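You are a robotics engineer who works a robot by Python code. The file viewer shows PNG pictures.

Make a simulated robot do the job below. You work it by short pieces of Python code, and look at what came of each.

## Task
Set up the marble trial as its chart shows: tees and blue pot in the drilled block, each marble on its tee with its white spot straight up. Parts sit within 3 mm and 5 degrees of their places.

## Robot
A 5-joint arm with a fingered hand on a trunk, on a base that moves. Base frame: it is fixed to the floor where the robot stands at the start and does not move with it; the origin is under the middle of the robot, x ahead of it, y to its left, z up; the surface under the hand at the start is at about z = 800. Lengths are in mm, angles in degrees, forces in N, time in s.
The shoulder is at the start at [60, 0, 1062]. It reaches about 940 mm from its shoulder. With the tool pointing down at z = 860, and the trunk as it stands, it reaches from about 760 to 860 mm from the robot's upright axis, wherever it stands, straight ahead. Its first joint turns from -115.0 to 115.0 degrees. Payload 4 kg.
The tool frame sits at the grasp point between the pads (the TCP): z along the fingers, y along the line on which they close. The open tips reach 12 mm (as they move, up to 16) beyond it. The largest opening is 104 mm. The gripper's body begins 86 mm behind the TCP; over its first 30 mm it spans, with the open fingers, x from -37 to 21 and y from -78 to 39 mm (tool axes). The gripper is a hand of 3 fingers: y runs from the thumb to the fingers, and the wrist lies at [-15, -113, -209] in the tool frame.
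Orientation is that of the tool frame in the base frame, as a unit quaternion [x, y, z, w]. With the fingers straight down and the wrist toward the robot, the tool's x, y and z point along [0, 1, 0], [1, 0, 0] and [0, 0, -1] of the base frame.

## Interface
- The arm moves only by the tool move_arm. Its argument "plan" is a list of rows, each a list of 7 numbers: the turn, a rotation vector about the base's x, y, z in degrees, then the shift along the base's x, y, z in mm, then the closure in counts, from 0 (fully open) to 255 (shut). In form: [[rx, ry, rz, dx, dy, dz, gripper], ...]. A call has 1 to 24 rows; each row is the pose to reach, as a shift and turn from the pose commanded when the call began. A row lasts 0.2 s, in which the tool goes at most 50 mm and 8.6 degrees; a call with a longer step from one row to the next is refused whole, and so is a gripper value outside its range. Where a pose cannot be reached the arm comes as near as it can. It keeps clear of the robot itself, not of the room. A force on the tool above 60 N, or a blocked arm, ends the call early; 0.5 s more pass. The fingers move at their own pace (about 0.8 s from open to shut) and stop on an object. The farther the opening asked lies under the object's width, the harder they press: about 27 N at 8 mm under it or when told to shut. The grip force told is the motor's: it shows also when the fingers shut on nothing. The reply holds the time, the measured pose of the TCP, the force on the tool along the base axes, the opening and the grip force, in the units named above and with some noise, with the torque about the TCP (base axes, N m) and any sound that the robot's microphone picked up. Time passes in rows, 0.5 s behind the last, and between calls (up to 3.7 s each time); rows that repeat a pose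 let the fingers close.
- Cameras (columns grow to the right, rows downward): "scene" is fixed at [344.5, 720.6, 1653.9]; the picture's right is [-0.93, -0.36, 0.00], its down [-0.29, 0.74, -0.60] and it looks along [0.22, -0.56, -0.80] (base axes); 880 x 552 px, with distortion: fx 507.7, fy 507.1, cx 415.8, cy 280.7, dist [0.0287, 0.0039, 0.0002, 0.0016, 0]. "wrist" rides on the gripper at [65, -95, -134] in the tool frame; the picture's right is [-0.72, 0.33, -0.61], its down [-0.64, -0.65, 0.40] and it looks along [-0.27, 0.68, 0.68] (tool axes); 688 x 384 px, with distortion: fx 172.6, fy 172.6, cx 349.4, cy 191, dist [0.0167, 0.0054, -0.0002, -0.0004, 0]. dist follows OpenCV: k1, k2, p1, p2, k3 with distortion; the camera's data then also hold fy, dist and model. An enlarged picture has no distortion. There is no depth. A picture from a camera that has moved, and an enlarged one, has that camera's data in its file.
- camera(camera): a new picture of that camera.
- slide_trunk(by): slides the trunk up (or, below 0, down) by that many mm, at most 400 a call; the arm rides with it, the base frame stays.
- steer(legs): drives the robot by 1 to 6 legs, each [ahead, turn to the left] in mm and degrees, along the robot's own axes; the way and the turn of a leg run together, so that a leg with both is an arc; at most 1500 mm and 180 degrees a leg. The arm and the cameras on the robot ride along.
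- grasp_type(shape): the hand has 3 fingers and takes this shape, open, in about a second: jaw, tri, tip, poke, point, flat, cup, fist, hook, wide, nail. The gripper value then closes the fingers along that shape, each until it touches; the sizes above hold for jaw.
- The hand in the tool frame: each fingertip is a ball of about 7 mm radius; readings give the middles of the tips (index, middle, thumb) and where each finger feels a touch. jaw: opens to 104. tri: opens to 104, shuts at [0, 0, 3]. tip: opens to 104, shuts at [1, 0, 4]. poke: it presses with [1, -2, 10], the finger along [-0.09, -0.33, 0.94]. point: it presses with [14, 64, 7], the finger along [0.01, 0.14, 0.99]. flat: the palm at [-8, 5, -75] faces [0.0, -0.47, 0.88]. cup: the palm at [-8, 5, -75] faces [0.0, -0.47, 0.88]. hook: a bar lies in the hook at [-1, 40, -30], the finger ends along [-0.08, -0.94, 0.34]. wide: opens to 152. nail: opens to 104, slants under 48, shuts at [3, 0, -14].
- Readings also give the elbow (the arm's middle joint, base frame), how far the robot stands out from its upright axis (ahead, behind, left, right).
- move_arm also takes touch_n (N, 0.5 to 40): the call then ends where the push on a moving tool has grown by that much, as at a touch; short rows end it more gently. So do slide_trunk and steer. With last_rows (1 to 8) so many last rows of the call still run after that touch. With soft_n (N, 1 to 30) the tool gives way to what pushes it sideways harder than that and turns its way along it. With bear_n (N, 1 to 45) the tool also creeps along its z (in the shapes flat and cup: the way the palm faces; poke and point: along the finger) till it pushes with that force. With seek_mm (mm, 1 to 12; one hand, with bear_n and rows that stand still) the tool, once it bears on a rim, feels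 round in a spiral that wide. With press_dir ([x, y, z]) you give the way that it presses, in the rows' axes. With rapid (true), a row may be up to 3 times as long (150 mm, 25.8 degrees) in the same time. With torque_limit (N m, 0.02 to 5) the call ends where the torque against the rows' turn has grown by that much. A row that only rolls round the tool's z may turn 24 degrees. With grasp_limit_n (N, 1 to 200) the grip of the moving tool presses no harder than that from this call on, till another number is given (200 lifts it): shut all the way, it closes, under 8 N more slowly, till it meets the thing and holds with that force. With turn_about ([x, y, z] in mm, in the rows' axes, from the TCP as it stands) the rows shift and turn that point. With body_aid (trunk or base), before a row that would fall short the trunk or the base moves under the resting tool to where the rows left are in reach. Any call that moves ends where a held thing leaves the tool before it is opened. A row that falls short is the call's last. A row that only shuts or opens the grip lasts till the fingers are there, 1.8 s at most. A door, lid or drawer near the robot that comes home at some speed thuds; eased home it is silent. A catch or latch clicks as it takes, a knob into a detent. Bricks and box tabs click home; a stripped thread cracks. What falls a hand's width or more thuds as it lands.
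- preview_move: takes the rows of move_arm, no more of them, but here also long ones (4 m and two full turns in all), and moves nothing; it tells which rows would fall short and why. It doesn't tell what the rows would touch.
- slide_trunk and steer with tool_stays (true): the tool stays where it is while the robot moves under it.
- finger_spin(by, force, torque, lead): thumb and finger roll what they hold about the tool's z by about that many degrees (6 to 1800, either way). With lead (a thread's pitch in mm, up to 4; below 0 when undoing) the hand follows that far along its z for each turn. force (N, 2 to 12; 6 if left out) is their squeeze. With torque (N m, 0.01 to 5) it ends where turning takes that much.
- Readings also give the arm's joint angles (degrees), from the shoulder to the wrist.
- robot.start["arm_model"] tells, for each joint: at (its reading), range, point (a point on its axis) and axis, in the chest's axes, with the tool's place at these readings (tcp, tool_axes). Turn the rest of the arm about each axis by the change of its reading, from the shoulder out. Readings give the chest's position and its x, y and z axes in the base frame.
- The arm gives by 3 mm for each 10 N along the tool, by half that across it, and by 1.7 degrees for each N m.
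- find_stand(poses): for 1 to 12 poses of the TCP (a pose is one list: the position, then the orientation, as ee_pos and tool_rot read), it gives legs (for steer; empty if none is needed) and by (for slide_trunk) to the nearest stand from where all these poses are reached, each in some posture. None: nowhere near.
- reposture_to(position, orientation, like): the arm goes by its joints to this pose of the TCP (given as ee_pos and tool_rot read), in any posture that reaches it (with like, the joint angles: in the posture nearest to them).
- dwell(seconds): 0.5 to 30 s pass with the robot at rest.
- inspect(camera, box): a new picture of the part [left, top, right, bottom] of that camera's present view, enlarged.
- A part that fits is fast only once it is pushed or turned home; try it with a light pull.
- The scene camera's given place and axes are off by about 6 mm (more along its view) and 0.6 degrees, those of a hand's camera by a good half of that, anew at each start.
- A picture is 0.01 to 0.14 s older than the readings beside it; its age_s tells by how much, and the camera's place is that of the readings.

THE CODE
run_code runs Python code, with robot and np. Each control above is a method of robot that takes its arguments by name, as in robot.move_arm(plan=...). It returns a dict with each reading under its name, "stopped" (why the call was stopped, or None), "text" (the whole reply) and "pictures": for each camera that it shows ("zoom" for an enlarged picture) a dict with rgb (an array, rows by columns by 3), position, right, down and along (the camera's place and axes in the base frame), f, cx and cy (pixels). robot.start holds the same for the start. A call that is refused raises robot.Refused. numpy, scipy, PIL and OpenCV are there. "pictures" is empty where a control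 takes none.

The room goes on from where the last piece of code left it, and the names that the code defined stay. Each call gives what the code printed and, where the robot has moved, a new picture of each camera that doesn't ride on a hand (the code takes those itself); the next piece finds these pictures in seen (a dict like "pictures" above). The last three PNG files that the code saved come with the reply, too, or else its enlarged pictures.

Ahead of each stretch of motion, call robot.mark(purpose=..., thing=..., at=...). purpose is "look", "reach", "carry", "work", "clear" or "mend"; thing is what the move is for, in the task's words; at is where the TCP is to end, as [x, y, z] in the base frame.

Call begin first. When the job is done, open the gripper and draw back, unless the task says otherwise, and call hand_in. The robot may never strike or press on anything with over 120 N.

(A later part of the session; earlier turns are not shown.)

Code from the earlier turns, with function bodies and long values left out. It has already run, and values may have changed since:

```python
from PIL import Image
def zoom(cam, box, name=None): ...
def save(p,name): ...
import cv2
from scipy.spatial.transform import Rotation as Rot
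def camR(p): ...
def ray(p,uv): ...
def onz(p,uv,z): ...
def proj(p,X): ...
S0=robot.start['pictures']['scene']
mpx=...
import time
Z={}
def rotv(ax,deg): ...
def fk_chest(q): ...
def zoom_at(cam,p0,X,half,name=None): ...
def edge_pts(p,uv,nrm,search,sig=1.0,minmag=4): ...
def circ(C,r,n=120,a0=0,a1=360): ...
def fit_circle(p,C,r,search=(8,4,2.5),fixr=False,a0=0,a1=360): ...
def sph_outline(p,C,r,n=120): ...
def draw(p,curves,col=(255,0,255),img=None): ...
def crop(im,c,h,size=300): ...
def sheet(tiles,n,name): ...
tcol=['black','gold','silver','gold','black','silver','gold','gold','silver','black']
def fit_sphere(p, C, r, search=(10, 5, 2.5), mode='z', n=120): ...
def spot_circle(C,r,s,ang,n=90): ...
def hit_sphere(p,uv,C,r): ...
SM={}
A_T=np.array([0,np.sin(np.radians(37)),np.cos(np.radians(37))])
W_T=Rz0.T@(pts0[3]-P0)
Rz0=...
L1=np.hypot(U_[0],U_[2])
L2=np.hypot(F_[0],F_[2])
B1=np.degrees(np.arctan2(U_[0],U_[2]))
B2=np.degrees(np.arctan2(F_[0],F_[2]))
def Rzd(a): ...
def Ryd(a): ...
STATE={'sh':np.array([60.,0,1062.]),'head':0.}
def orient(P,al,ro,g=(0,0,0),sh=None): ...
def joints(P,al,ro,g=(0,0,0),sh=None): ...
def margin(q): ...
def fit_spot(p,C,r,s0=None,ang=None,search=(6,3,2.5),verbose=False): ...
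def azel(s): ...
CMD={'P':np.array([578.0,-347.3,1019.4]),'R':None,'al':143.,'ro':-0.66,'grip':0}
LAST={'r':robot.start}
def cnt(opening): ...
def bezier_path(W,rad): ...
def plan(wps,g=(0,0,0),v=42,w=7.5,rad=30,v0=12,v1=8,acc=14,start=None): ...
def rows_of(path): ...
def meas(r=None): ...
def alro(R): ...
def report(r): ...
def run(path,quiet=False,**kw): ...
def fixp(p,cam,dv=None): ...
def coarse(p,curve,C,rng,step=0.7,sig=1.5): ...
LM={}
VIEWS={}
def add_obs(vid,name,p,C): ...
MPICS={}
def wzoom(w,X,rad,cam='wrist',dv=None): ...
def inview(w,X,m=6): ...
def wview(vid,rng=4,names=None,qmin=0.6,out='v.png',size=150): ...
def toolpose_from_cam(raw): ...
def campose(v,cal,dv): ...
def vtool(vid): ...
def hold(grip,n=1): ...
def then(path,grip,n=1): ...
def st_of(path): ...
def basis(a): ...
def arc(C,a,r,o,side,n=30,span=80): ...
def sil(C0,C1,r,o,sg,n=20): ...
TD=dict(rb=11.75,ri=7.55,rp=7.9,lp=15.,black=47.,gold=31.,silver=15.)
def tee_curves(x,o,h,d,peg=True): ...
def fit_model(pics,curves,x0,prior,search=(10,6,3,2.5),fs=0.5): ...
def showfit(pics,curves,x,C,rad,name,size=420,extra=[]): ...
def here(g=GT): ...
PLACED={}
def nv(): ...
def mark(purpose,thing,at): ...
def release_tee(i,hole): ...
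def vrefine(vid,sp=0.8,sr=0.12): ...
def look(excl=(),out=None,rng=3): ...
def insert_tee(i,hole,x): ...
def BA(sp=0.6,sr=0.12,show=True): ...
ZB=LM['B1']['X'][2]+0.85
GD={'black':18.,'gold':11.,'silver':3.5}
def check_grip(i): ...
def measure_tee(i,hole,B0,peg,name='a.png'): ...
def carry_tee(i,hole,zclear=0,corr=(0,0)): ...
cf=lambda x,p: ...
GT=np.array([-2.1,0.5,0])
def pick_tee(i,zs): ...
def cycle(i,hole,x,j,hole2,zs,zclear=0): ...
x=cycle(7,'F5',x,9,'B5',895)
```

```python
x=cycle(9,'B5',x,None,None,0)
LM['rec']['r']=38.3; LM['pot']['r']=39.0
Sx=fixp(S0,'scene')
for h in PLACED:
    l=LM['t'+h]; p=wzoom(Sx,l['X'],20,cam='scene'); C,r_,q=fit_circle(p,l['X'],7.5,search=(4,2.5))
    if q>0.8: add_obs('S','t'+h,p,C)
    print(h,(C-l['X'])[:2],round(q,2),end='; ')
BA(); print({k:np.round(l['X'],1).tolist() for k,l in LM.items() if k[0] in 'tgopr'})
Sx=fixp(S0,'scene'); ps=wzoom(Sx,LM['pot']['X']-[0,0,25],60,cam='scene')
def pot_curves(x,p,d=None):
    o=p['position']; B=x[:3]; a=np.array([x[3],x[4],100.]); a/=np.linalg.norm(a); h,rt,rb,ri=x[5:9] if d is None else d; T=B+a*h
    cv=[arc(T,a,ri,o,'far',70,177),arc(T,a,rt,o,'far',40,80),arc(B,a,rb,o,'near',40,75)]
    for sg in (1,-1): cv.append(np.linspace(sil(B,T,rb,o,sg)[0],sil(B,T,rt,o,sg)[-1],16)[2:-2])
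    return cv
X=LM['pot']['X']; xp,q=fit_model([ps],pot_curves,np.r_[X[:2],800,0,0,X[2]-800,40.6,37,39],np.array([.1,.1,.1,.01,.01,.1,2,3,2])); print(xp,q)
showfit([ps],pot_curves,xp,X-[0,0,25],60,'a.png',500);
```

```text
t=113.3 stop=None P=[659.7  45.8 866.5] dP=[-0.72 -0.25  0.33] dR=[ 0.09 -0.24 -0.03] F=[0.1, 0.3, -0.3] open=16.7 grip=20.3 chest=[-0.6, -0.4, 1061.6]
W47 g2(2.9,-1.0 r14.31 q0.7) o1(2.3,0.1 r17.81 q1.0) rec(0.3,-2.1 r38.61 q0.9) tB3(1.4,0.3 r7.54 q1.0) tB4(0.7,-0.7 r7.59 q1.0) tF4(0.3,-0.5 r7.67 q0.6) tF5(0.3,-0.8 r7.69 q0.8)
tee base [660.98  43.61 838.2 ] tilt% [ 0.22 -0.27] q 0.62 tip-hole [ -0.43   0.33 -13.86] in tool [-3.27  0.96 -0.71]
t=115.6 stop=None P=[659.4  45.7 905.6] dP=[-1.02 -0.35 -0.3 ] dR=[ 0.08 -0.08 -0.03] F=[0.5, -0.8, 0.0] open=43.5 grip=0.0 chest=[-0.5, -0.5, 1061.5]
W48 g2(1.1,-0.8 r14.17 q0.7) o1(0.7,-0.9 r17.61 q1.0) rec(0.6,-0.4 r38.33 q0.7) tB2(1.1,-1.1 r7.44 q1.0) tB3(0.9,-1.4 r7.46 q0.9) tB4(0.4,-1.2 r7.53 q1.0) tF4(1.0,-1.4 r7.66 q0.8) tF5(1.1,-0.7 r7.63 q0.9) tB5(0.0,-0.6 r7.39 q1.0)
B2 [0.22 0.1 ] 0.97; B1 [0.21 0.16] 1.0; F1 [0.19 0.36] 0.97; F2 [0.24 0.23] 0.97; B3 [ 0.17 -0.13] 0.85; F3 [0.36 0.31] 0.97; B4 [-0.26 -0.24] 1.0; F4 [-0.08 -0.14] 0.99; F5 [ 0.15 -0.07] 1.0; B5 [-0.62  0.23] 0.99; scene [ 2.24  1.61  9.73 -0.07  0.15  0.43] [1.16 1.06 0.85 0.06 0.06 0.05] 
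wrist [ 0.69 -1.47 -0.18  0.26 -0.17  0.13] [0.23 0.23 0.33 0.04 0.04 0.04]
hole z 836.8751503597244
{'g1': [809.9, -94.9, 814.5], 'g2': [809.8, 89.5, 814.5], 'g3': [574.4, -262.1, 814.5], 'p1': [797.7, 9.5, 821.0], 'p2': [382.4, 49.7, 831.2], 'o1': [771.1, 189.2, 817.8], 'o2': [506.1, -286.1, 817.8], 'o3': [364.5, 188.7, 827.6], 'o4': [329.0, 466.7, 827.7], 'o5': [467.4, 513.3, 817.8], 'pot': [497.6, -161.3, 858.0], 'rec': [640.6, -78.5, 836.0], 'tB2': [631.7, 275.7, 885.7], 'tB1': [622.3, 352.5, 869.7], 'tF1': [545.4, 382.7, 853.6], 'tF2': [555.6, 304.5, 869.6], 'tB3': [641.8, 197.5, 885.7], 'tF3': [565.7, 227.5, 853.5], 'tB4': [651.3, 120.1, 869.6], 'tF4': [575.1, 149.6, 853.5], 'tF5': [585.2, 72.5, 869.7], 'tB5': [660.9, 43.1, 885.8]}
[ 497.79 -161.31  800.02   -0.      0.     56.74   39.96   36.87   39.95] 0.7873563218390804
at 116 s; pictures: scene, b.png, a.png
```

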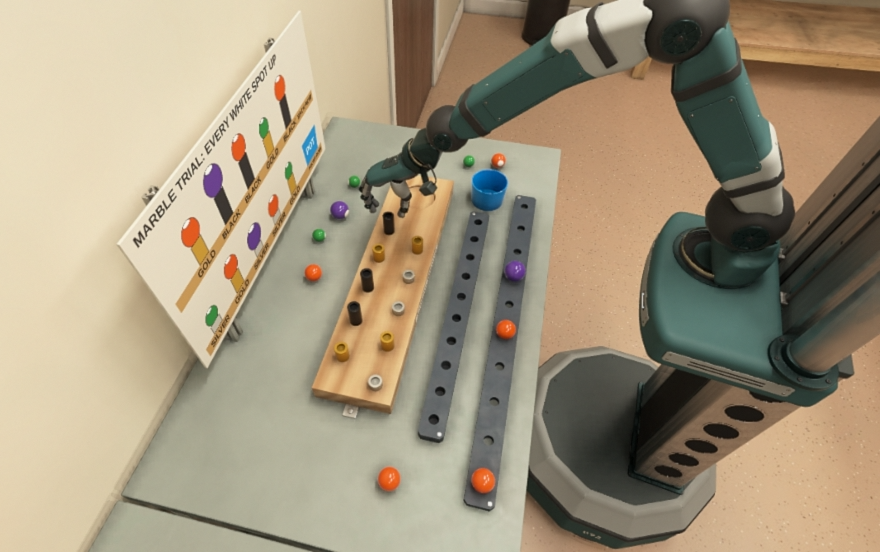

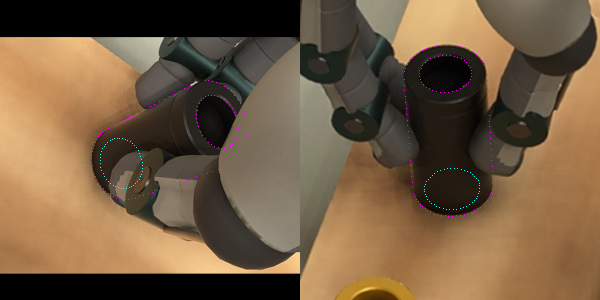

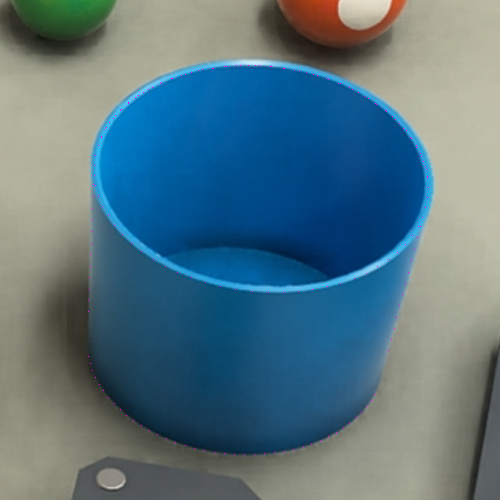

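```python
RM={'g':14.25,'o':17.7,'p':20.9}
for k in mpx: LM[k]['r']=RM[k[0]]
def fib(n):
    i=np.arange(n)+.5; z=1-2*i/n; a=np.pi*(1+5**.5)*i; return np.c_[np.sqrt(1-z*z)*np.cos(a),np.sqrt(1-z*z)*np.sin(a),z]
GRID=fib(6000); NEAR=(GRID@GRID.T>np.cos(np.radians(21))).astype(np.float32)
def classify(rgb,c):
    rgb=np.asarray(rgb,float); R,G,B=rgb[...,0],rgb[...,1],rgb[...,2]; mx=rgb.max(-1); mn=rgb.min(-1); sat=(mx-mn)/(mx+1)
    body={'g':(G>R*1.35)&(G>B*1.35),'o':(R>G*1.7)&(R>B*2.2),'p':(B>G*1.45)&(R>G*1.15)}[c]&(mx>30)
    return body,(sat<0.25)&(mx>110)
def sphere_votes(p,C,r,c,minv=0.18):
    X=C+GRID*r; V=np.array(p['position'])-X; V/=np.linalg.norm(V,axis=1)[:,None]; vis=(V*GRID).sum(1)>minv
    uv=proj(p,X); H,W=p['rgb'].shape[:2]; vis&=(uv[:,0]>1)&(uv[:,0]<W-2)&(uv[:,1]>1)&(uv[:,1]<H-2)
    col=np.asarray(p['rgb'])[np.clip(np.round(uv[:,1]).astype(int),0,H-1),np.clip(np.round(uv[:,0]).astype(int),0,W-1)]
    b,wh=classify(col,c); return b&vis,wh&vis
def mlist(k):
    L=[('S',fixp(SM[k][2],'scene'),None)] if k in SM else []
    out=[]
    if k in SM:
        C,r,p=SM[k]; out.append(('S',p,C,r))
    for vid,p,C,r,q in MPICS.get(k,[]):
        if q>0.45 and abs(r/RM[k[0]]-1)<0.07 and np.linalg.norm(C-LM[k]['X'])<16: out.append((vid,p,C,r))
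    return out
def spotmap(k):
    body=np.zeros(len(GRID)); wh=np.zeros(len(GRID)); L=mlist(k)
    for vid,p,C,r in L:
        b,w_=sphere_votes(p,C,r,k[0]); body+=b; wh+=w_
    cand=(NEAR@(body>0))<=2
    return body,wh,cand,len(L)
from scipy.spatial import cKDTree
aa,pp=np.meshgrid(np.radians(np.linspace(-180,180,300)),np.radians(np.linspace(0,180,150)))
GI=cKDTree(GRID).query(np.c_[(np.sin(pp)*np.cos(aa)).ravel(),(np.sin(pp)*np.sin(aa)).ravel(),np.cos(pp).ravel()])[1].reshape(aa.shape)
def show_maps(keys):
    tiles=[]
    for k in keys:
        body,wh,cand,n=spotmap(k); col=np.zeros((len(GRID),3),np.uint8)+40; col[body>0]=(0,90,160); col[(body==0)&(wh>0)]=(230,230,230); col[cand]=(255,60,60)
        t=np.ascontiguousarray(col[GI]); cv2.putText(t,k,(3,15),0,0.5,(255,255,0),1); t[:,-2:]=255; t[-2:]=255; tiles.append(t)
        m=GRID[cand].mean(0) if cand.any() else np.array([0,0,1.]); print(k,'views',n,'cand',cand.sum(),azel(m),'polar range',np.round(np.degrees(np.arccos(GRID[cand,2]))[[0,-1]]) if cand.any() else None)
    sheet(tiles,4,'a.png')
show_maps(mpx)
```

```text
g1 views 20 cand 1524 [-20.2 131.8] polar range [ 65. 179.]
g2 views 24 cand 1615 [-19.8 126.9] polar range [ 57. 179.]
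g3 views 3 cand 1868 [-70.2 151.5] polar range [ 90. 179.]
p1 views 18 cand 2205 [-24.  135.2] polar range [ 54. 179.]
p2 views 6 cand 2335 [-91.4 153.4] polar range [ 75. 179.]
o1 views 26 cand 1467 [-10.2 130.1] polar range [ 64. 179.]
o2 views 6 cand 1857 [-80.7 148.8] polar range [ 72. 179.]
o3 views 8 cand 1884 [-84.2 169.4] polar range [ 95. 179.]
o4 views 3 cand 1948 [ 74.7 177.3] polar range [ 97. 179.]
o5 views 16 cand 1441 [ 64.1 156.4] polar range [ 94. 179.]
at 116 s; pictures: a.png
```

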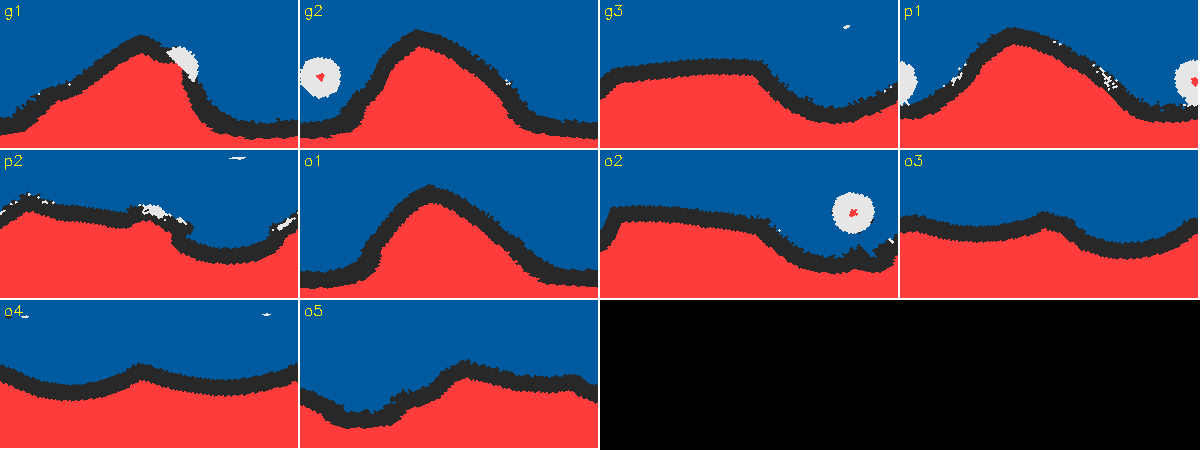

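```python
P,R=vtool('W48'); Sx=fixp(S0,'scene')
ph=wzoom(Sx,P+R@[0,-20,-70],110,cam='scene')
def rectify(p,P,R,x0,ylim,zlim,s=4):
    ys=np.arange(ylim[1],ylim[0],-1/s); zs=np.arange(zlim[0],zlim[1],1/s); Y,Zz=np.meshgrid(ys,zs)
    X=P+np.c_[np.full(Y.size,x0),Y.ravel(),Zz.ravel()]@R.T; uv=proj(p,X).astype(np.float32)
    im=cv2.remap(np.asarray(p['rgb']),uv[:,0].reshape(Y.shape),uv[:,1].reshape(Y.shape),cv2.INTER_CUBIC)
    for y in range(ylim[0],ylim[1]+1,20):
        for z in range(zlim[0],zlim[1]+1,20):
            cv2.circle(im,(int((ylim[1]-y)*s),int((z-zlim[0])*s)),1,(255,255,0),-1)
        cv2.putText(im,str(y),(int((ylim[1]-y)*s)-10,im.shape[0]-4),0,0.4,(255,255,255),1)
    for z in range(zlim[0],zlim[1]+1,20): cv2.putText(im,str(z),(2,int((z-zlim[0])*s)+4),0,0.4,(255,255,255),1)
    return im
Image.fromarray(rectify(ph,P,R,10,(-160,100),(-220,20),3.5)).save('a.png'); save(ph,'b.png'); print(LAST['r']['fingertips'])
```

```text
[[6.4, 29.2, 3.8], [-10.9, 29.0, 4.8], [0.6, -30.4, 2.7]]
at 116 s; pictures: a.png, b.png
```

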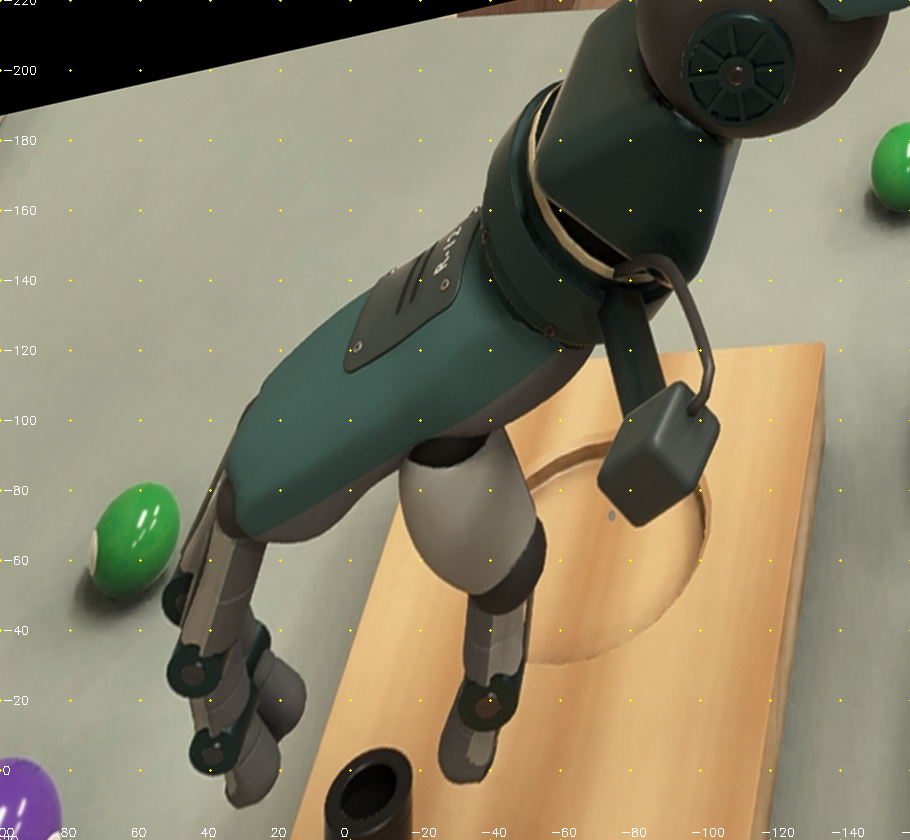

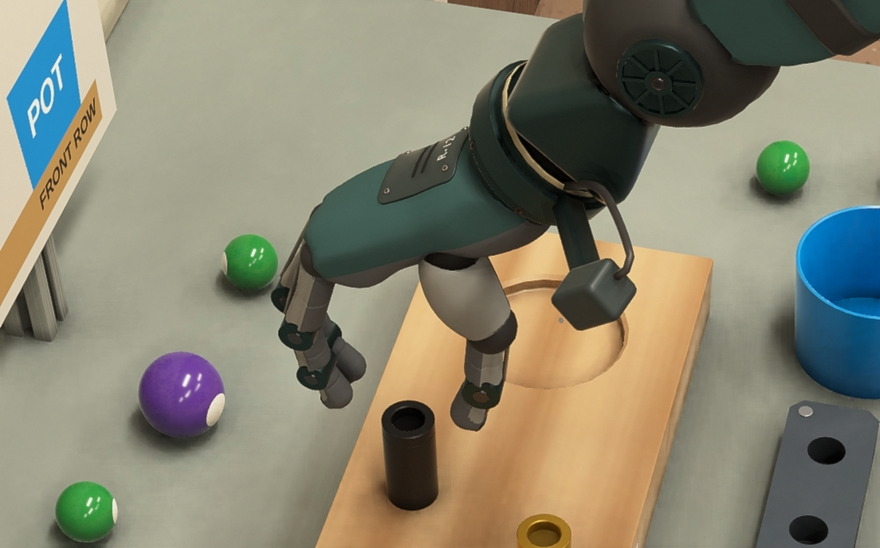

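```python
Sx=fixp(S0,'scene'); v=VIEWS['W1']; w1=fixp(v['w'],'wrist',v['dv'])
def tri(L):
    A=np.zeros((3,3)); b=np.zeros(3)
    for p,uv in L:
        d=ray(p,uv)[0]; M=np.eye(3)-np.outer(d,d); A+=M; b+=M@p['position']
    return np.linalg.solve(A,b)
cRB=tri([(Sx,(326,150)),(w1,(382.3,157.3))]); cRT=tri([(Sx,(301,12)),(w1,(516,58.3))])
cLB=onz(Sx,(207,368),cRB[2])[0]; cLT=onz(Sx,(117,243),cRT[2])[0]; print(cRB,cRT,cLB,cLT)
print('legs',onz(Sx,[(237,341),(312,197)],800))
ex=LM['B1']['X']-LM['B5']['X']; ex[2]=0; ex/=np.linalg.norm(ex); EL=ex; EF=np.array([ex[1],-ex[0],0]); print(EL,EF)
def tab(X): X=np.atleast_2d(X); return np.c_[X@EF,X@EL,X[:,2]]
print('block',tab(onz(Sx,[(312,390),(391,406),(396,172),(453,180)],838)))
print('rack1',tab(onz(Sx,[(419,430),(443,434),(470,213),(490,213)],820)))
print('rack2',tab(onz(Sx,[(464,498),(494,504),(515,197),(535,198)],812)))
print('table',tab(onz(Sx,[(560,149),(523,550),(333,118),(124,497)],800)))
print('chart',tab([cRB,cRT,cLB,cLT]))
for k in mpx: print(k,tab(LM[k]['X'])[0],end=' ')
print('\nT',tab(LM['T0']['X']),tab(LM['T9']['X']))
for i,uv in enumerate([(488,440),(494,401),(499,366),(509,303),(517,250),(521,227),(524,206)]):
    C=onz(Sx,uv,812)[0]; p=wzoom(Sx,C,20,cam='scene'); C=coarse(p,circ(C,8.8,60),C,3); C,r_,q=fit_circle(p,C,8.8,search=(4,2.5)); print(C,tab(C)[0],round(r_,2),round(q,2))
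```

```text
[ 894.23 -128.21  861.51] [ 894.36 -127.41 1180.1 ] [821.53 464.31 861.51] [ 826.16  461.99 1180.1 ]
legs [[839.07 376.34 800.  ]
 [889.21 -24.93 800.  ]]
[-0.13  0.99  0.  ] [0.99 0.13 0.  ]
block [[ 693.    344.55  838.  ]
 [ 553.99  341.4   838.  ]
 [ 694.69 -226.97  838.  ]
 [ 558.03 -230.33  838.  ]]
rack1 [[ 500.53  363.95  820.  ]
 [ 460.43  361.32  820.  ]
 [ 502.78 -151.43  820.  ]
 [ 458.94 -161.67  820.  ]]
rack2 [[ 409.29  449.22  812.  ]
 [ 363.13  446.94  812.  ]
 [ 410.15 -234.51  812.  ]
 [ 364.56 -241.65  812.  ]]
table [[ 318.8  -449.26  800.  ]
 [ 312.04  496.61  800.  ]
 [ 930.82 -442.17  800.  ]
 [ 927.54  565.06  800.  ]]
chart [[ 870.76 -240.56  861.51]
 [ 870.98 -239.78 1180.1 ]
 [ 873.77  356.4   861.51]
 [ 878.07  353.51 1180.1 ]]
g1 [ 791.31 -196.87  814.49] g2 [814.58 -13.91 814.49] g3 [ 536.56 -332.85  814.49] p1 [792.46 -91.77 821.01] p2 [385.62   0.79 831.19] o1 [788.91  89.91 817.82] o2 [ 465.74 -347.99  817.81] o3 [385.5  140.95 827.65] o4 [385.49 421.18 827.65] o5 [528.69 449.91 817.81] 
T [[480.61 340.01 867.46]] [[ 480.42 -127.99  867.45]]
[337.87 397.15 812.  ] [385.5 351.1 812. ] 8.48 0.86
[346.66 327.77 812.  ] [385.43 281.17 812.  ] 8.53 0.93
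[355.57 258.35 812.  ] [385.46 211.18 812.  ] 8.54 0.91
[373.34 119.49 812.  ] [385.47  71.18 812.  ] 8.5 0.93
[391.07 -19.32 812.  ] [385.46 -68.75 812.  ] 8.46 0.98
[399.94 -88.77 812.  ] [ 385.46 -138.77  812.  ] 8.44 1.0
[ 408.82 -158.18  812.  ] [ 385.47 -208.74  812.  ] 8.41 0.97
at 116 s; pictures: 899_zoom.png, 900_zoom.png, 901_zoom.png
```

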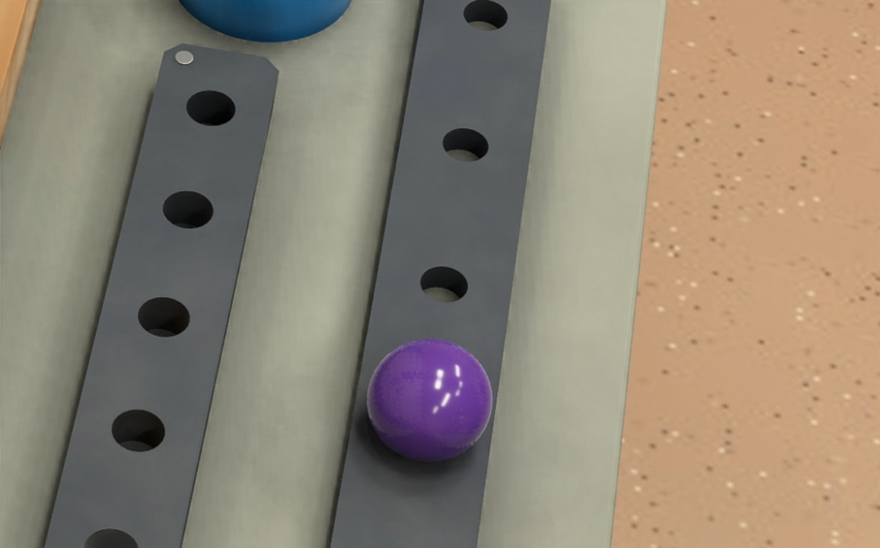

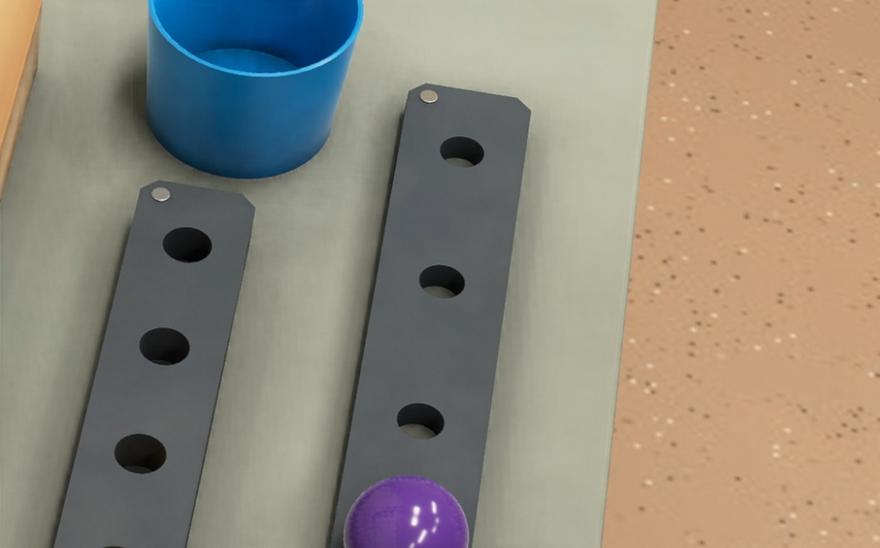

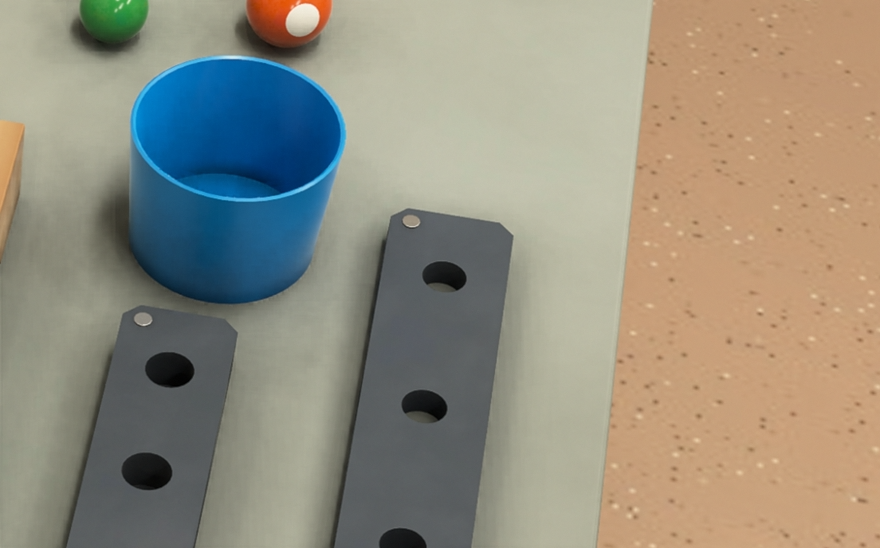

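```python
GP=np.array([-2.3,0.3,0]); X=np.array([497.7,-161.3,857.]); c=here(GP)
mark('reach','blue pot',[X[0],X[1],844])
pa=plan([(np.r_[c[:2]+[-20,-25],912],143,0,cnt(60)),(np.r_[X[:2],905],143,0,0),(np.r_[X[:2],844],143,0,0)],g=GP,rad=[20,32],v1=5)
pa=pa[:-2]+[(P,R,a,b,g_) for (P,R,a,b,_),g_ in zip(pa[-2:],(cnt(98),cnt(93)))]
print([(np.round(p[0]).tolist(),round(p[4])) for p in pa])
r=run(then(pa,255,4),grasp_limit_n=14); print(r['fingertips'],r.get('touch'),r.get('mean force'))
LM['pot']['gone']=True
vid,w,dv=look(out='v.png'); Image.fromarray(w['rgb']).save('w.png')
```

```text
[([650.0, 33.0, 909.0], 126), ([632.0, 10.0, 911.0], 101), ([608.0, -21.0, 910.0], 83), ([583.0, -51.0, 909.0], 64), ([559.0, -82.0, 908.0], 46), ([535.0, -113.0, 907.0], 28), ([510.0, -144.0, 904.0], 9), ([498.0, -159.0, 878.0], 0), ([498.0, -159.0, 855.0], 15), ([498.0, -159.0, 844.0], 27)]
t=119.3 stop=None P=[ 497.3 -159.   843.3] dP=[-0.98  0.05 -0.7 ] dR=[ 0.16 -0.03 -0.12] F=[0.0, 0.4, -0.8] open=81.1 grip=14.0 chest=[-0.7, -0.5, 1061.5]
[[5.9, 44.2, 5.4], [-10.1, 45.6, 3.0], [-0.5, -42.5, 3.8]] [[6.8, 40.1, -15.5], [-10.1, 40.3, 3.6], [-0.8, -38.0, 1.5]] [-0.18, 0.04, 0.93]
W49 g1(0.6,0.5 r14.32 q0.8) p1(0.5,1.1 r20.96 q0.7) rec(-0.5,0.9 r38.42 q0.9)
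at 119 s; pictures: scene, v.png, w.png
```

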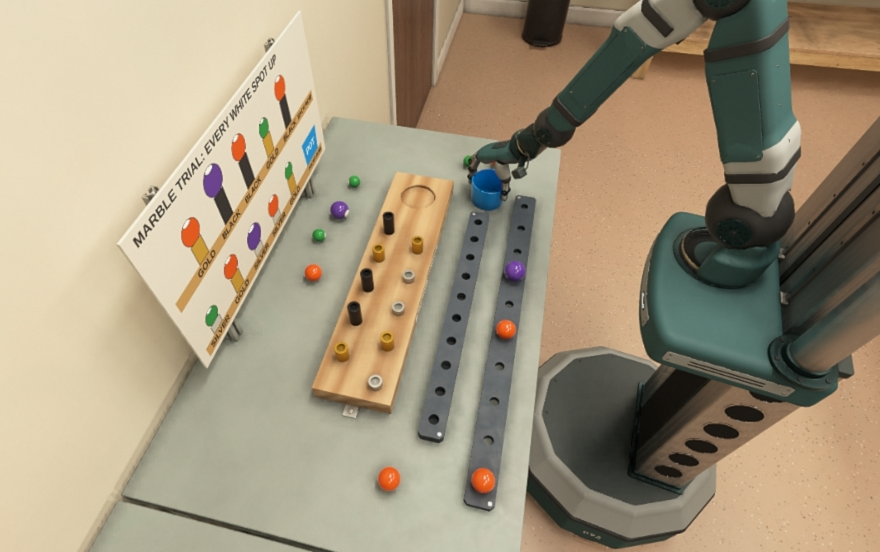

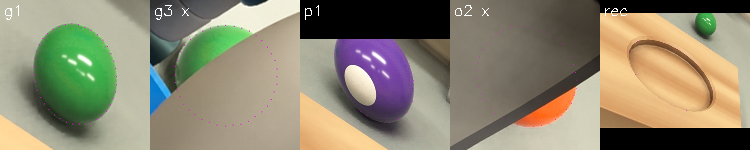

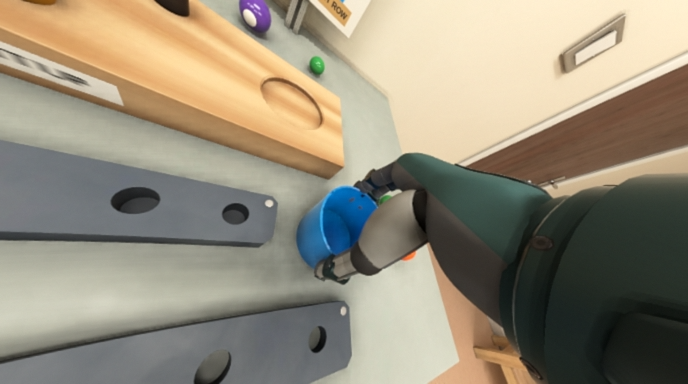

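```python
H=LM['rec']['X']; c=here(GP)
mark('carry','blue pot',[H[0],H[1],874])
pa=plan([(np.r_[c[:2],904],143,0,255),(np.r_[H[:2],904],143,0,255),(np.r_[H[:2],890],143,0,255)],g=GP,rad=[26,34],v0=5,v1=4,acc=10)
r=run(pa); print(r['fingertips'],r.get('touch'))
def measure_pot(name='a.png'):
    vid,w,dv=look(excl=['rec']); P,R=vtool(vid); Sx=fixp(S0,'scene'); B0=P+R@GP-[0,0,43.5]
    pw=wzoom(w,B0+[0,0,25],58,dv=dv); ps=wzoom(Sx,B0+[0,0,25],58,cam='scene')
    cf=lambda x,p: pot_curves(x,p,(57.0,40.1,36.9,38.8))[1:]
    x,q=fit_model([pw,ps],cf,np.r_[B0,0,0],np.array([3,3,3,4,4]),search=(10,6,3,2.5))
    print('pot base',x[:3],'tilt%',x[3:],'q %.2f'%q,'- recess',x[:3]-LM['rec']['X'],'e',P-CMD['P'])
    showfit([pw,ps],cf,x,B0+[0,0,22],62,name,520,extra=[circ(LM['rec']['X'],38.3,120)]); return x
xp=measure_pot()
```

```text
t=121.5 stop=None P=[640.5 -75.9 888.6] dP=[-0.21  0.24 -1.4 ] dR=[-0.06  0.25  0.02] F=[0.6, 0.1, -1.4] open=75.4 grip=13.7 chest=[-0.5, -0.5, 1061.5]
[[5.6, 42.9, 4.6], [-10.2, 43.6, 5.0], [0.0, -43.2, 2.9]] [[5.6, 38.1, 5.3], [-9.9, 38.7, 3.1], [-0.5, -38.5, 3.7]]
W50 g1(0.2,-1.5 r14.30 q0.8) g2(-0.1,-0.7 r14.38 q0.9) g3(-0.7,-1.9 r14.40 q0.9) p1(-0.1,-1.0 r20.94 q0.8) o1(-0.2,-0.4 r17.77 q1.0) tB4(-0.4,-0.6 r7.50 q1.0) tF5(-0.8,-1.2 r7.64 q0.7) tB5(-0.5,-1.0 r7.51 q1.0)
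pot base [641.52 -79.6  849.01] tilt% [-1.06  3.19] q 0.53 - recess [ 0.87 -1.14 13.04] e [ 0.24 -0.08 -0.55]
at 121 s; pictures: scene, a.png
```

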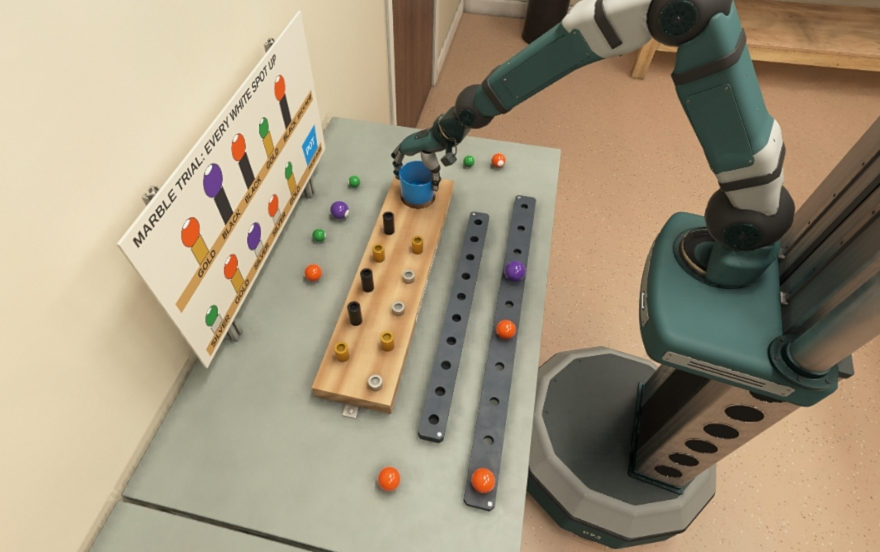

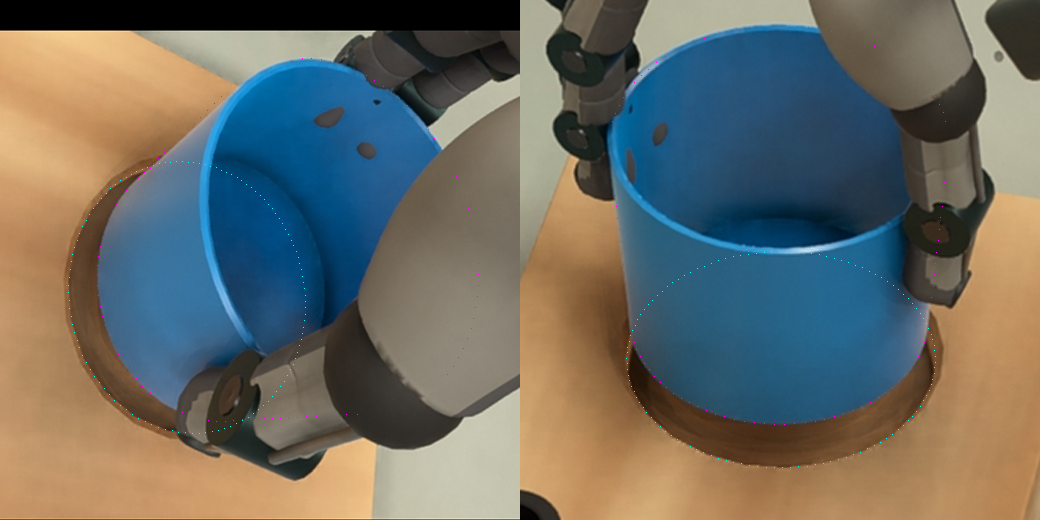

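```python
p=fixp(Z['t3'],'scene'); H=LM['rec']['X']
cf=lambda x,p:[arc(np.array([H[0],H[1],x[0]]),[0,0,1],38.3,p['position'],'far',40,45)]
xb,q=fit_model([p],cf,[830.],np.array([5.]),search=(4,2.5)); print(xb,q)
d=H-xp[:3]; c=here(GP); dz=xp[2]-xb[0]+1.3
pa=plan([(c+[d[0],d[1],-6],143,0,255),(c+[d[0],d[1],-dz],143,0,255)],g=GP,v=5,v0=5,v1=2,rad=3)
r=run(pa,touch_n=6); xp=measure_pot()
```

```text
[830.61] 1.0
t=123.0 stop=None P=[641.3 -74.6 871.9] dP=[1.47 0.4  1.6 ] dR=[ 0.01  0.16 -0.07] F=[-0.2, 0.4, 4.2] open=74.9 grip=14.1 chest=[-1.0, -0.4, 1061.6]
W51 g1(-0.9,0.5 r14.23 q0.8) g2(-1.0,0.5 r14.32 q0.9) g3(-1.0,0.8 r14.36 q0.9) p1(-1.1,0.5 r20.85 q0.9) o1(-1.0,0.4 r17.68 q1.0) tB4(-0.7,0.6 r7.46 q1.0) tF5(-0.8,0.3 r7.59 q0.7) tB5(-1.0,0.6 r7.45 q1.0)
pot base [639.75 -78.17 832.37] tilt% [0.72 0.83] q 0.42 - recess [-0.9   0.29 -3.61] e [0.08 0.25 1.62]
at 123 s; pictures: scene, a.png
```

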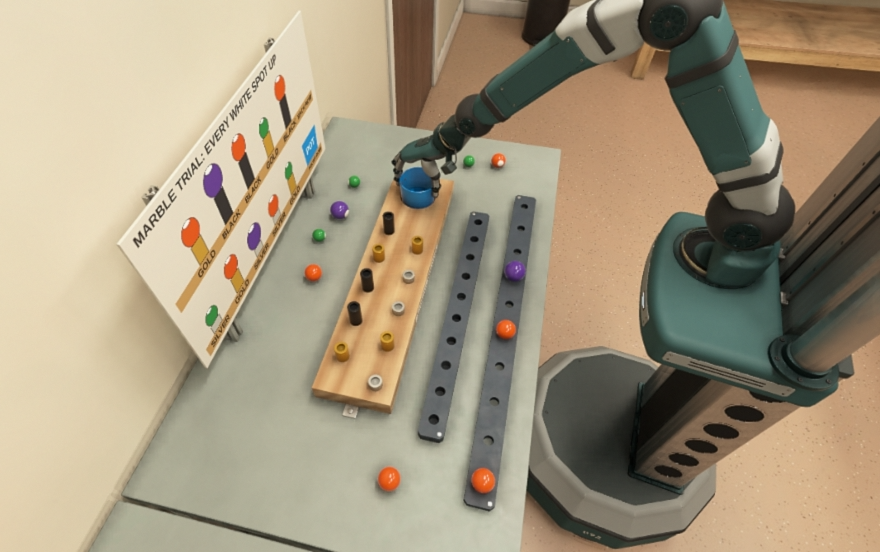

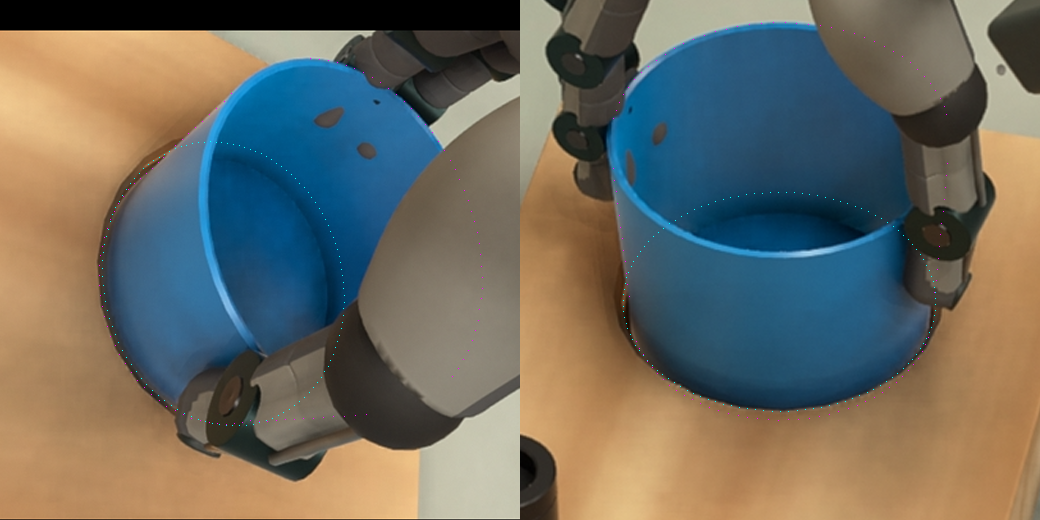

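```python
TM=np.array([EF,EL,[0,0,1]])
def seg(a,b,ra,rb,n): return [np.r_[np.array(a,float)+(np.array(b,float)-a)*t,ra+(rb-ra)*t] for t in np.linspace(0,1,n)]
def hand_spheres(tf,tt):
    S=[]
    for x0,dx,ex,ez in ((6,2,0,0),(-11,0,3,-1)):
        tip=(x0,tf,3.6); dip=(x0+dx*.5,tf+10+ex*.6,-9+ez); pip=(x0+dx,tf*.8+21+ex*1.6,-30+ez); mcp=(x0+dx*2,34+ex,-76+ez*3)
        S+=seg(tip,dip,7.6,10,3)+seg(dip,pip,10.5,12,4)[1:]+seg(pip,mcp,13,15,5)[1:]
    tip=(0,-tt,3); ip=(1,-tt*.85-15,-20); mcp=(2,-45,-56)
    S+=seg(tip,ip,8.6,12,4)+seg(ip,mcp,13,16,4)[1:]+[np.r_[3,-35,-76,23]]
    S+=seg((8,22,-84),(0,-40,-125),22,28,5)+seg((-15,27,-88),(-18,-42,-130),22,28,5)
    for t,rr in ((90,43),(60,43),(30,43),(0,47)): S.append(np.r_[W_T+A_T*t,rr])
    S+=seg((20,-80,-150),(69,-104,-143),18,27,3)+[np.r_[65,-95,-134,12]]
    return np.array(S)
def sdbox(Q,lo,hi):
    d=np.maximum(np.array(lo)-Q,Q-np.array(hi)); return np.linalg.norm(np.maximum(d,0),axis=-1)+np.minimum(d.max(-1),0)
def sdcyl(X,c,r,top):
    a=np.hypot(X[...,0]-c[0],X[...,1]-c[1])-r; b=X[...,2]-top
    return np.hypot(np.maximum(a,0),np.maximum(b,0))+np.minimum(np.maximum(a,b),0)
BOX=[((312,-449,700),(935,1500,800)),((554,-231,790),(695,345,838)),((458,-162,790),(503,372,820)),((362,-242,790),(410,455,812)),
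     ((870,-241,859),(910,357,1181)),((872,-160,790),(910,-118,900)),((872,245,790),(910,290,900)),((928,-1500,0),(1200,1500,2500))]
MPOS={k:LM[k]['X'].copy() for k in mpx}
def sdf(X,skip=(),mpos=None):
    mpos=MPOS if mpos is None else mpos
    Q=X@TM.T; d=np.min([sdbox(Q,*b) for b in BOX],axis=0)
    for h in PLACED: T=LM['t'+h]['X']; d=np.minimum(d,sdcyl(X,T,12,T[2]))
    d=np.minimum(d,sdcyl(X,LM['rec']['X'],41,890))
    for k,C in mpos.items():
        if k not in skip: d=np.minimum(d,np.linalg.norm(X-C,axis=-1)-RM[k[0]])
    return d
GM=np.array([-2.4,0.,3.6])
def orient_v(P,al,ro,g,sh):
    al=np.radians(al); ro=np.radians(ro); n=len(al)
    R1=Rot.from_euler('YZ',np.c_[al,ro]).as_matrix()@Rz0
    v=R1@(g-W_T); d=np.array(P,float)[...,:2]-sh[:2]
    yaw=np.arctan2(d[...,1],d[...,0])-np.arcsin(v[:,1]/np.linalg.norm(d,axis=-1))
    return Rot.from_euler('z',yaw[:,None]).as_matrix()@R1
def gaps(c,gap): 
    r=RM[c]; return np.sqrt((r+6.8)**2-8.5**2)+gap, r+7.2+gap
def arm_ok(P,R,al,sh):
    """best joint margin over trunk heights; wrist kept off own body"""
    Wp=P+R@(W_T-GM); rad=np.hypot(Wp[:,0]-sh[0],Wp[:,1]-sh[1]); out=[]
    for z in np.atleast_1d(sh[2] if len(sh)==3 else sh[2:]):
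        dz=Wp[:,2]-z; D=np.hypot(rad,dz); c=(D*D-L1*L1-L2*L2)/(2*L1*L2); e=np.arccos(np.clip(c,-1,1))
        u=np.degrees(np.arctan2(rad,dz)-np.arctan2(L2*np.sin(e),L1+L2*np.cos(e))); q2=u-B1; q4=np.degrees(e)+B1-B2; q6=al-q2-q4
        m=np.min([q2+18,155-q2,147-q4,q4-25,115-abs(q6)],axis=0); m[abs(c)>1]=-99; out.append(m)
    return np.max(out,axis=0),rad
AG,RG=np.meshgrid(np.arange(96,262,2.),np.arange(-170,171,4.),indexing='ij'); AG=AG.ravel(); RG=RG.ravel()
UG=np.c_[np.sin(np.radians(AG))*np.sin(np.radians(RG)),-np.sin(np.radians(AG))*np.cos(np.radians(RG))*0,np.zeros(len(AG))]
UG=(Rot.from_euler('YZ',np.radians(np.c_[AG,RG])).as_matrix()@Rz0)[:,2,:]
keep=(abs(UG[:,1])<0.72)&(UG[:,2]<-0.15); AG,RG,UG=AG[keep],RG[keep],UG[keep]; print(len(AG))
def site_map(P,c,skip=(),sh=None,mpos=None,al=None,ro=None,gap=5):
    sh=STATE['sh'] if sh is None else np.array(sh,float); al=AG if al is None else np.atleast_1d(al).astype(float); ro=RG if ro is None else np.atleast_1d(ro).astype(float)
    R=orient_v(P,al,ro,GM,sh); S=np.vstack([hand_spheres(*gaps(c,gap)),hand_spheres(*gaps(c,0))[[0,1,2,10,11,12,20,21]]])
    X=P+np.einsum('nij,kj->nki',R,S[:,:3]-GM); cl=(sdf(X,skip,mpos)-S[:,3]).min(1)
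    jm,rad=arm_ok(P,R,al,sh)
    return dict(P=np.array(P),R=R,al=al,ro=ro,cl=cl,jm=jm,rad=rad,u=R[:,2,:])
def seat(h,c): T=LM['t'+h]['X']; return T+[0,0,np.sqrt(RM[c]**2-7.5**2)]
DEST={'B1':'o','B2':'p','B3':'o','B4':'g','B5':'o','F1':'g','F2':'o','F3':'p','F4':'o','F5':'g'}
SHS=[60,0,1062,1162,1262,1362]
def plot_site(m,name):
    im=np.zeros((130,200,3),np.uint8)+30; ph=np.degrees(np.arctan2(m['u'][:,0],-m['u'][:,2])); th=np.degrees(np.arcsin(m['u'][:,1]))
    for a,b,c,j,al,rad in zip(ph,th,m['cl'],m['jm'],m['al'],m['rad']):
        if al<180 and c>0.5: cv2.circle(im,(int(100+a*1.1),int(70-b*1.2)),2,(80,220,80) if j>3 and rad>230 else (200,120,0),-1)
    for a in (-60,-30,0,30,60): cv2.line(im,(int(100+a*1.1),10),(int(100+a*1.1),130),(255,255,255) if a==0 else (110,110,110),1)
    for b in (-30,0,30): cv2.line(im,(0,int(70-b*1.2)),(200,int(70-b*1.2)),(255,255,255) if b==0 else (110,110,110),1)
    cv2.putText(im,name,(2,12),0,0.45,(255,255,0),1); im[:,-1]=255; return im
t0=time.time()
MAPS={k:site_map(MPOS[k],k[0],skip=[k],sh=SHS) for k in mpx}; MAPS.update({h:site_map(seat(h,c),c,sh=SHS) for h,c in DEST.items()}); print(time.time()-t0)
sheet([plot_site(m,k) for k,m in MAPS.items()],5,'a.png')
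```

```text
4972
10.345032215118408
at 123 s; pictures: a.png
```

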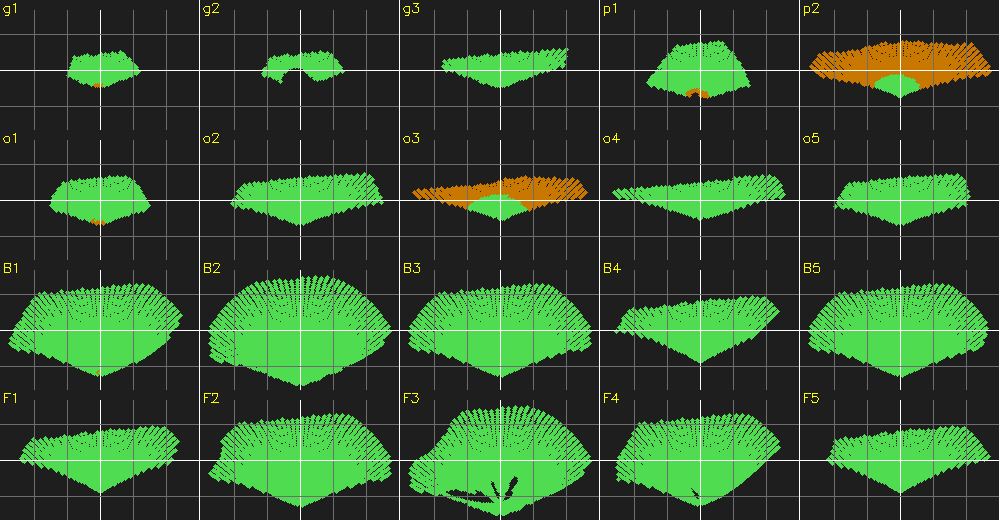

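```python
def spot_multi(L,s0,verbose=False):
    """L: list of (picture, C, r, Rw) ; Rw maps the marble's own frame into the world at that picture"""
    s=np.array(s0,float)/np.linalg.norm(s0); est=[]
    for p,C,r,Rw in L:
        v=p['position']-C; v/=np.linalg.norm(v); sw=Rw@s
        if v@sw<0.08: continue
        try: s1,a,q=fit_spot(p,C,r,s0=sw,search=(8,4,2.5))
        except Exception: continue
        if q>0.3: est.append((Rw.T@s1,q*q*(v@sw+0.1)**2))
        if verbose: print('   ',azel(Rw.T@s1),'q %.2f view %.0f'%(q,np.degrees(np.arccos(v@sw))))
    if not est: return None
    m=sum(a*b for a,b in est); m/=np.linalg.norm(m); return m,len(est),float(np.median([np.degrees(np.arccos(np.clip(a@m,-1,1))) for a,b in est]))
def sdir(az,pol): az,pol=np.radians([az,pol]); return np.array([np.sin(pol)*np.cos(az),np.sin(pol)*np.sin(az),np.cos(pol)])
SPOT={}
for k,s0 in (('o2',sdir(124.8,75.5)),('p1',sdir(175,94.7)),('g1',sdir(37,79)),('g2',sdir(-157,89))):
    res=spot_multi([(p,C,r,np.eye(3)) for vid,p,C,r in mlist(k)],s0); SPOT[k]=res[0]; print(k,azel(res[0]),res[1:])
B1M=AG<180
def feas(m,cl=1.0,radmin=215): return (m['cl']>cl)&(m['jm']>3)&(m['rad']>radmin)&(m['al']<178)
UT=fib(9000); UT=UT[UT[:,2]<0.3]
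def depth_fn(m,cl=1.0,radmin=215):
    ok=feas(m,cl,radmin); b=m['al']<180
    tr=cKDTree(m['u'][b]); d,i=tr.query(UT); good=ok[b][i]&(d<0.045)
    bad=cKDTree(UT[~good]); gd=cKDTree(UT[good])
    def f(u):
        db=np.degrees(bad.query(u)[0]); dg=np.degrees(gd.query(u)[0]); return np.where(dg<db,db,-dg)
    return f
def one_grasp(m1,f1,f2,s):
    ok=feas(m1); st=np.einsum('nji,j->ni',m1['R'][ok],s); d2=f2(st); d1=f1(m1['u'][ok]); sc=np.minimum(d1*2,d2); i=sc.argmax()
    return sc[i],m1['al'][ok][i],m1['ro'][ok][i],d1[i],d2[i],st[i]
def phth(u): return np.round([np.degrees(np.arctan2(u[0],-u[2])),np.degrees(np.arcsin(u[1]))])
DF={k:depth_fn(m) for k,m in MAPS.items()}
for k,s in SPOT.items():
    for h,c in DEST.items():
        if c==k[0]:
            sc,al,ro,d1,d2,st=one_grasp(MAPS[k],DF[k],DF[h],s); print(k,h,'score %.0f pick'%sc,al,ro,'d1 %.0f d2 %.0f'%(d1,d2),'place phi,theta',phth(st))
```

```text
o2 [124.3  75.6] (6, 0.3310077058891078)
p1 [174.4  95.7] (21, 0.8348940119411317)
g1 [35.1 80.3] (3, 2.0424726815805934)
g2 [-156.7   91. ] (26, 0.922550691736505)
o2 B1 score 11 pick 118.0 -66.0 d1 6 d2 11 place phi,theta [ 21. -16.]
o2 B3 score 11 pick 118.0 -66.0 d1 6 d2 11 place phi,theta [ 21. -16.]
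o2 B5 score 11 pick 118.0 -66.0 d1 6 d2 11 place phi,theta [ 21. -16.]
o2 F2 score 11 pick 118.0 -66.0 d1 6 d2 11 place phi,theta [ 21. -16.]
o2 F4 score 11 pick 118.0 -66.0 d1 6 d2 11 place phi,theta [ 21. -16.]
p1 B2 score -5 pick 132.0 -70.0 d1 2 d2 -5 place phi,theta [ 58. -29.]
p1 F3 score -5 pick 132.0 -70.0 d1 2 d2 -5 place phi,theta [ 58. -29.]
g1 B4 score -13 pick 154.0 14.0 d1 3 d2 -13 place phi,theta [77. 31.]
g1 F1 score -13 pick 154.0 14.0 d1 3 d2 -13 place phi,theta [77. 31.]
g1 F5 score -13 pick 154.0 14.0 d1 3 d2 -13 place phi,theta [77. 31.]
g2 B4 score -28 pick 128.0 50.0 d1 2 d2 -28 place phi,theta [-53. -33.]
g2 F1 score -28 pick 128.0 50.0 d1 2 d2 -28 place phi,theta [-53. -33.]
g2 F5 score -28 pick 128.0 50.0 d1 2 d2 -28 place phi,theta [-53. -33.]
at 123 s; pictures: none, as the robot has not moved
```

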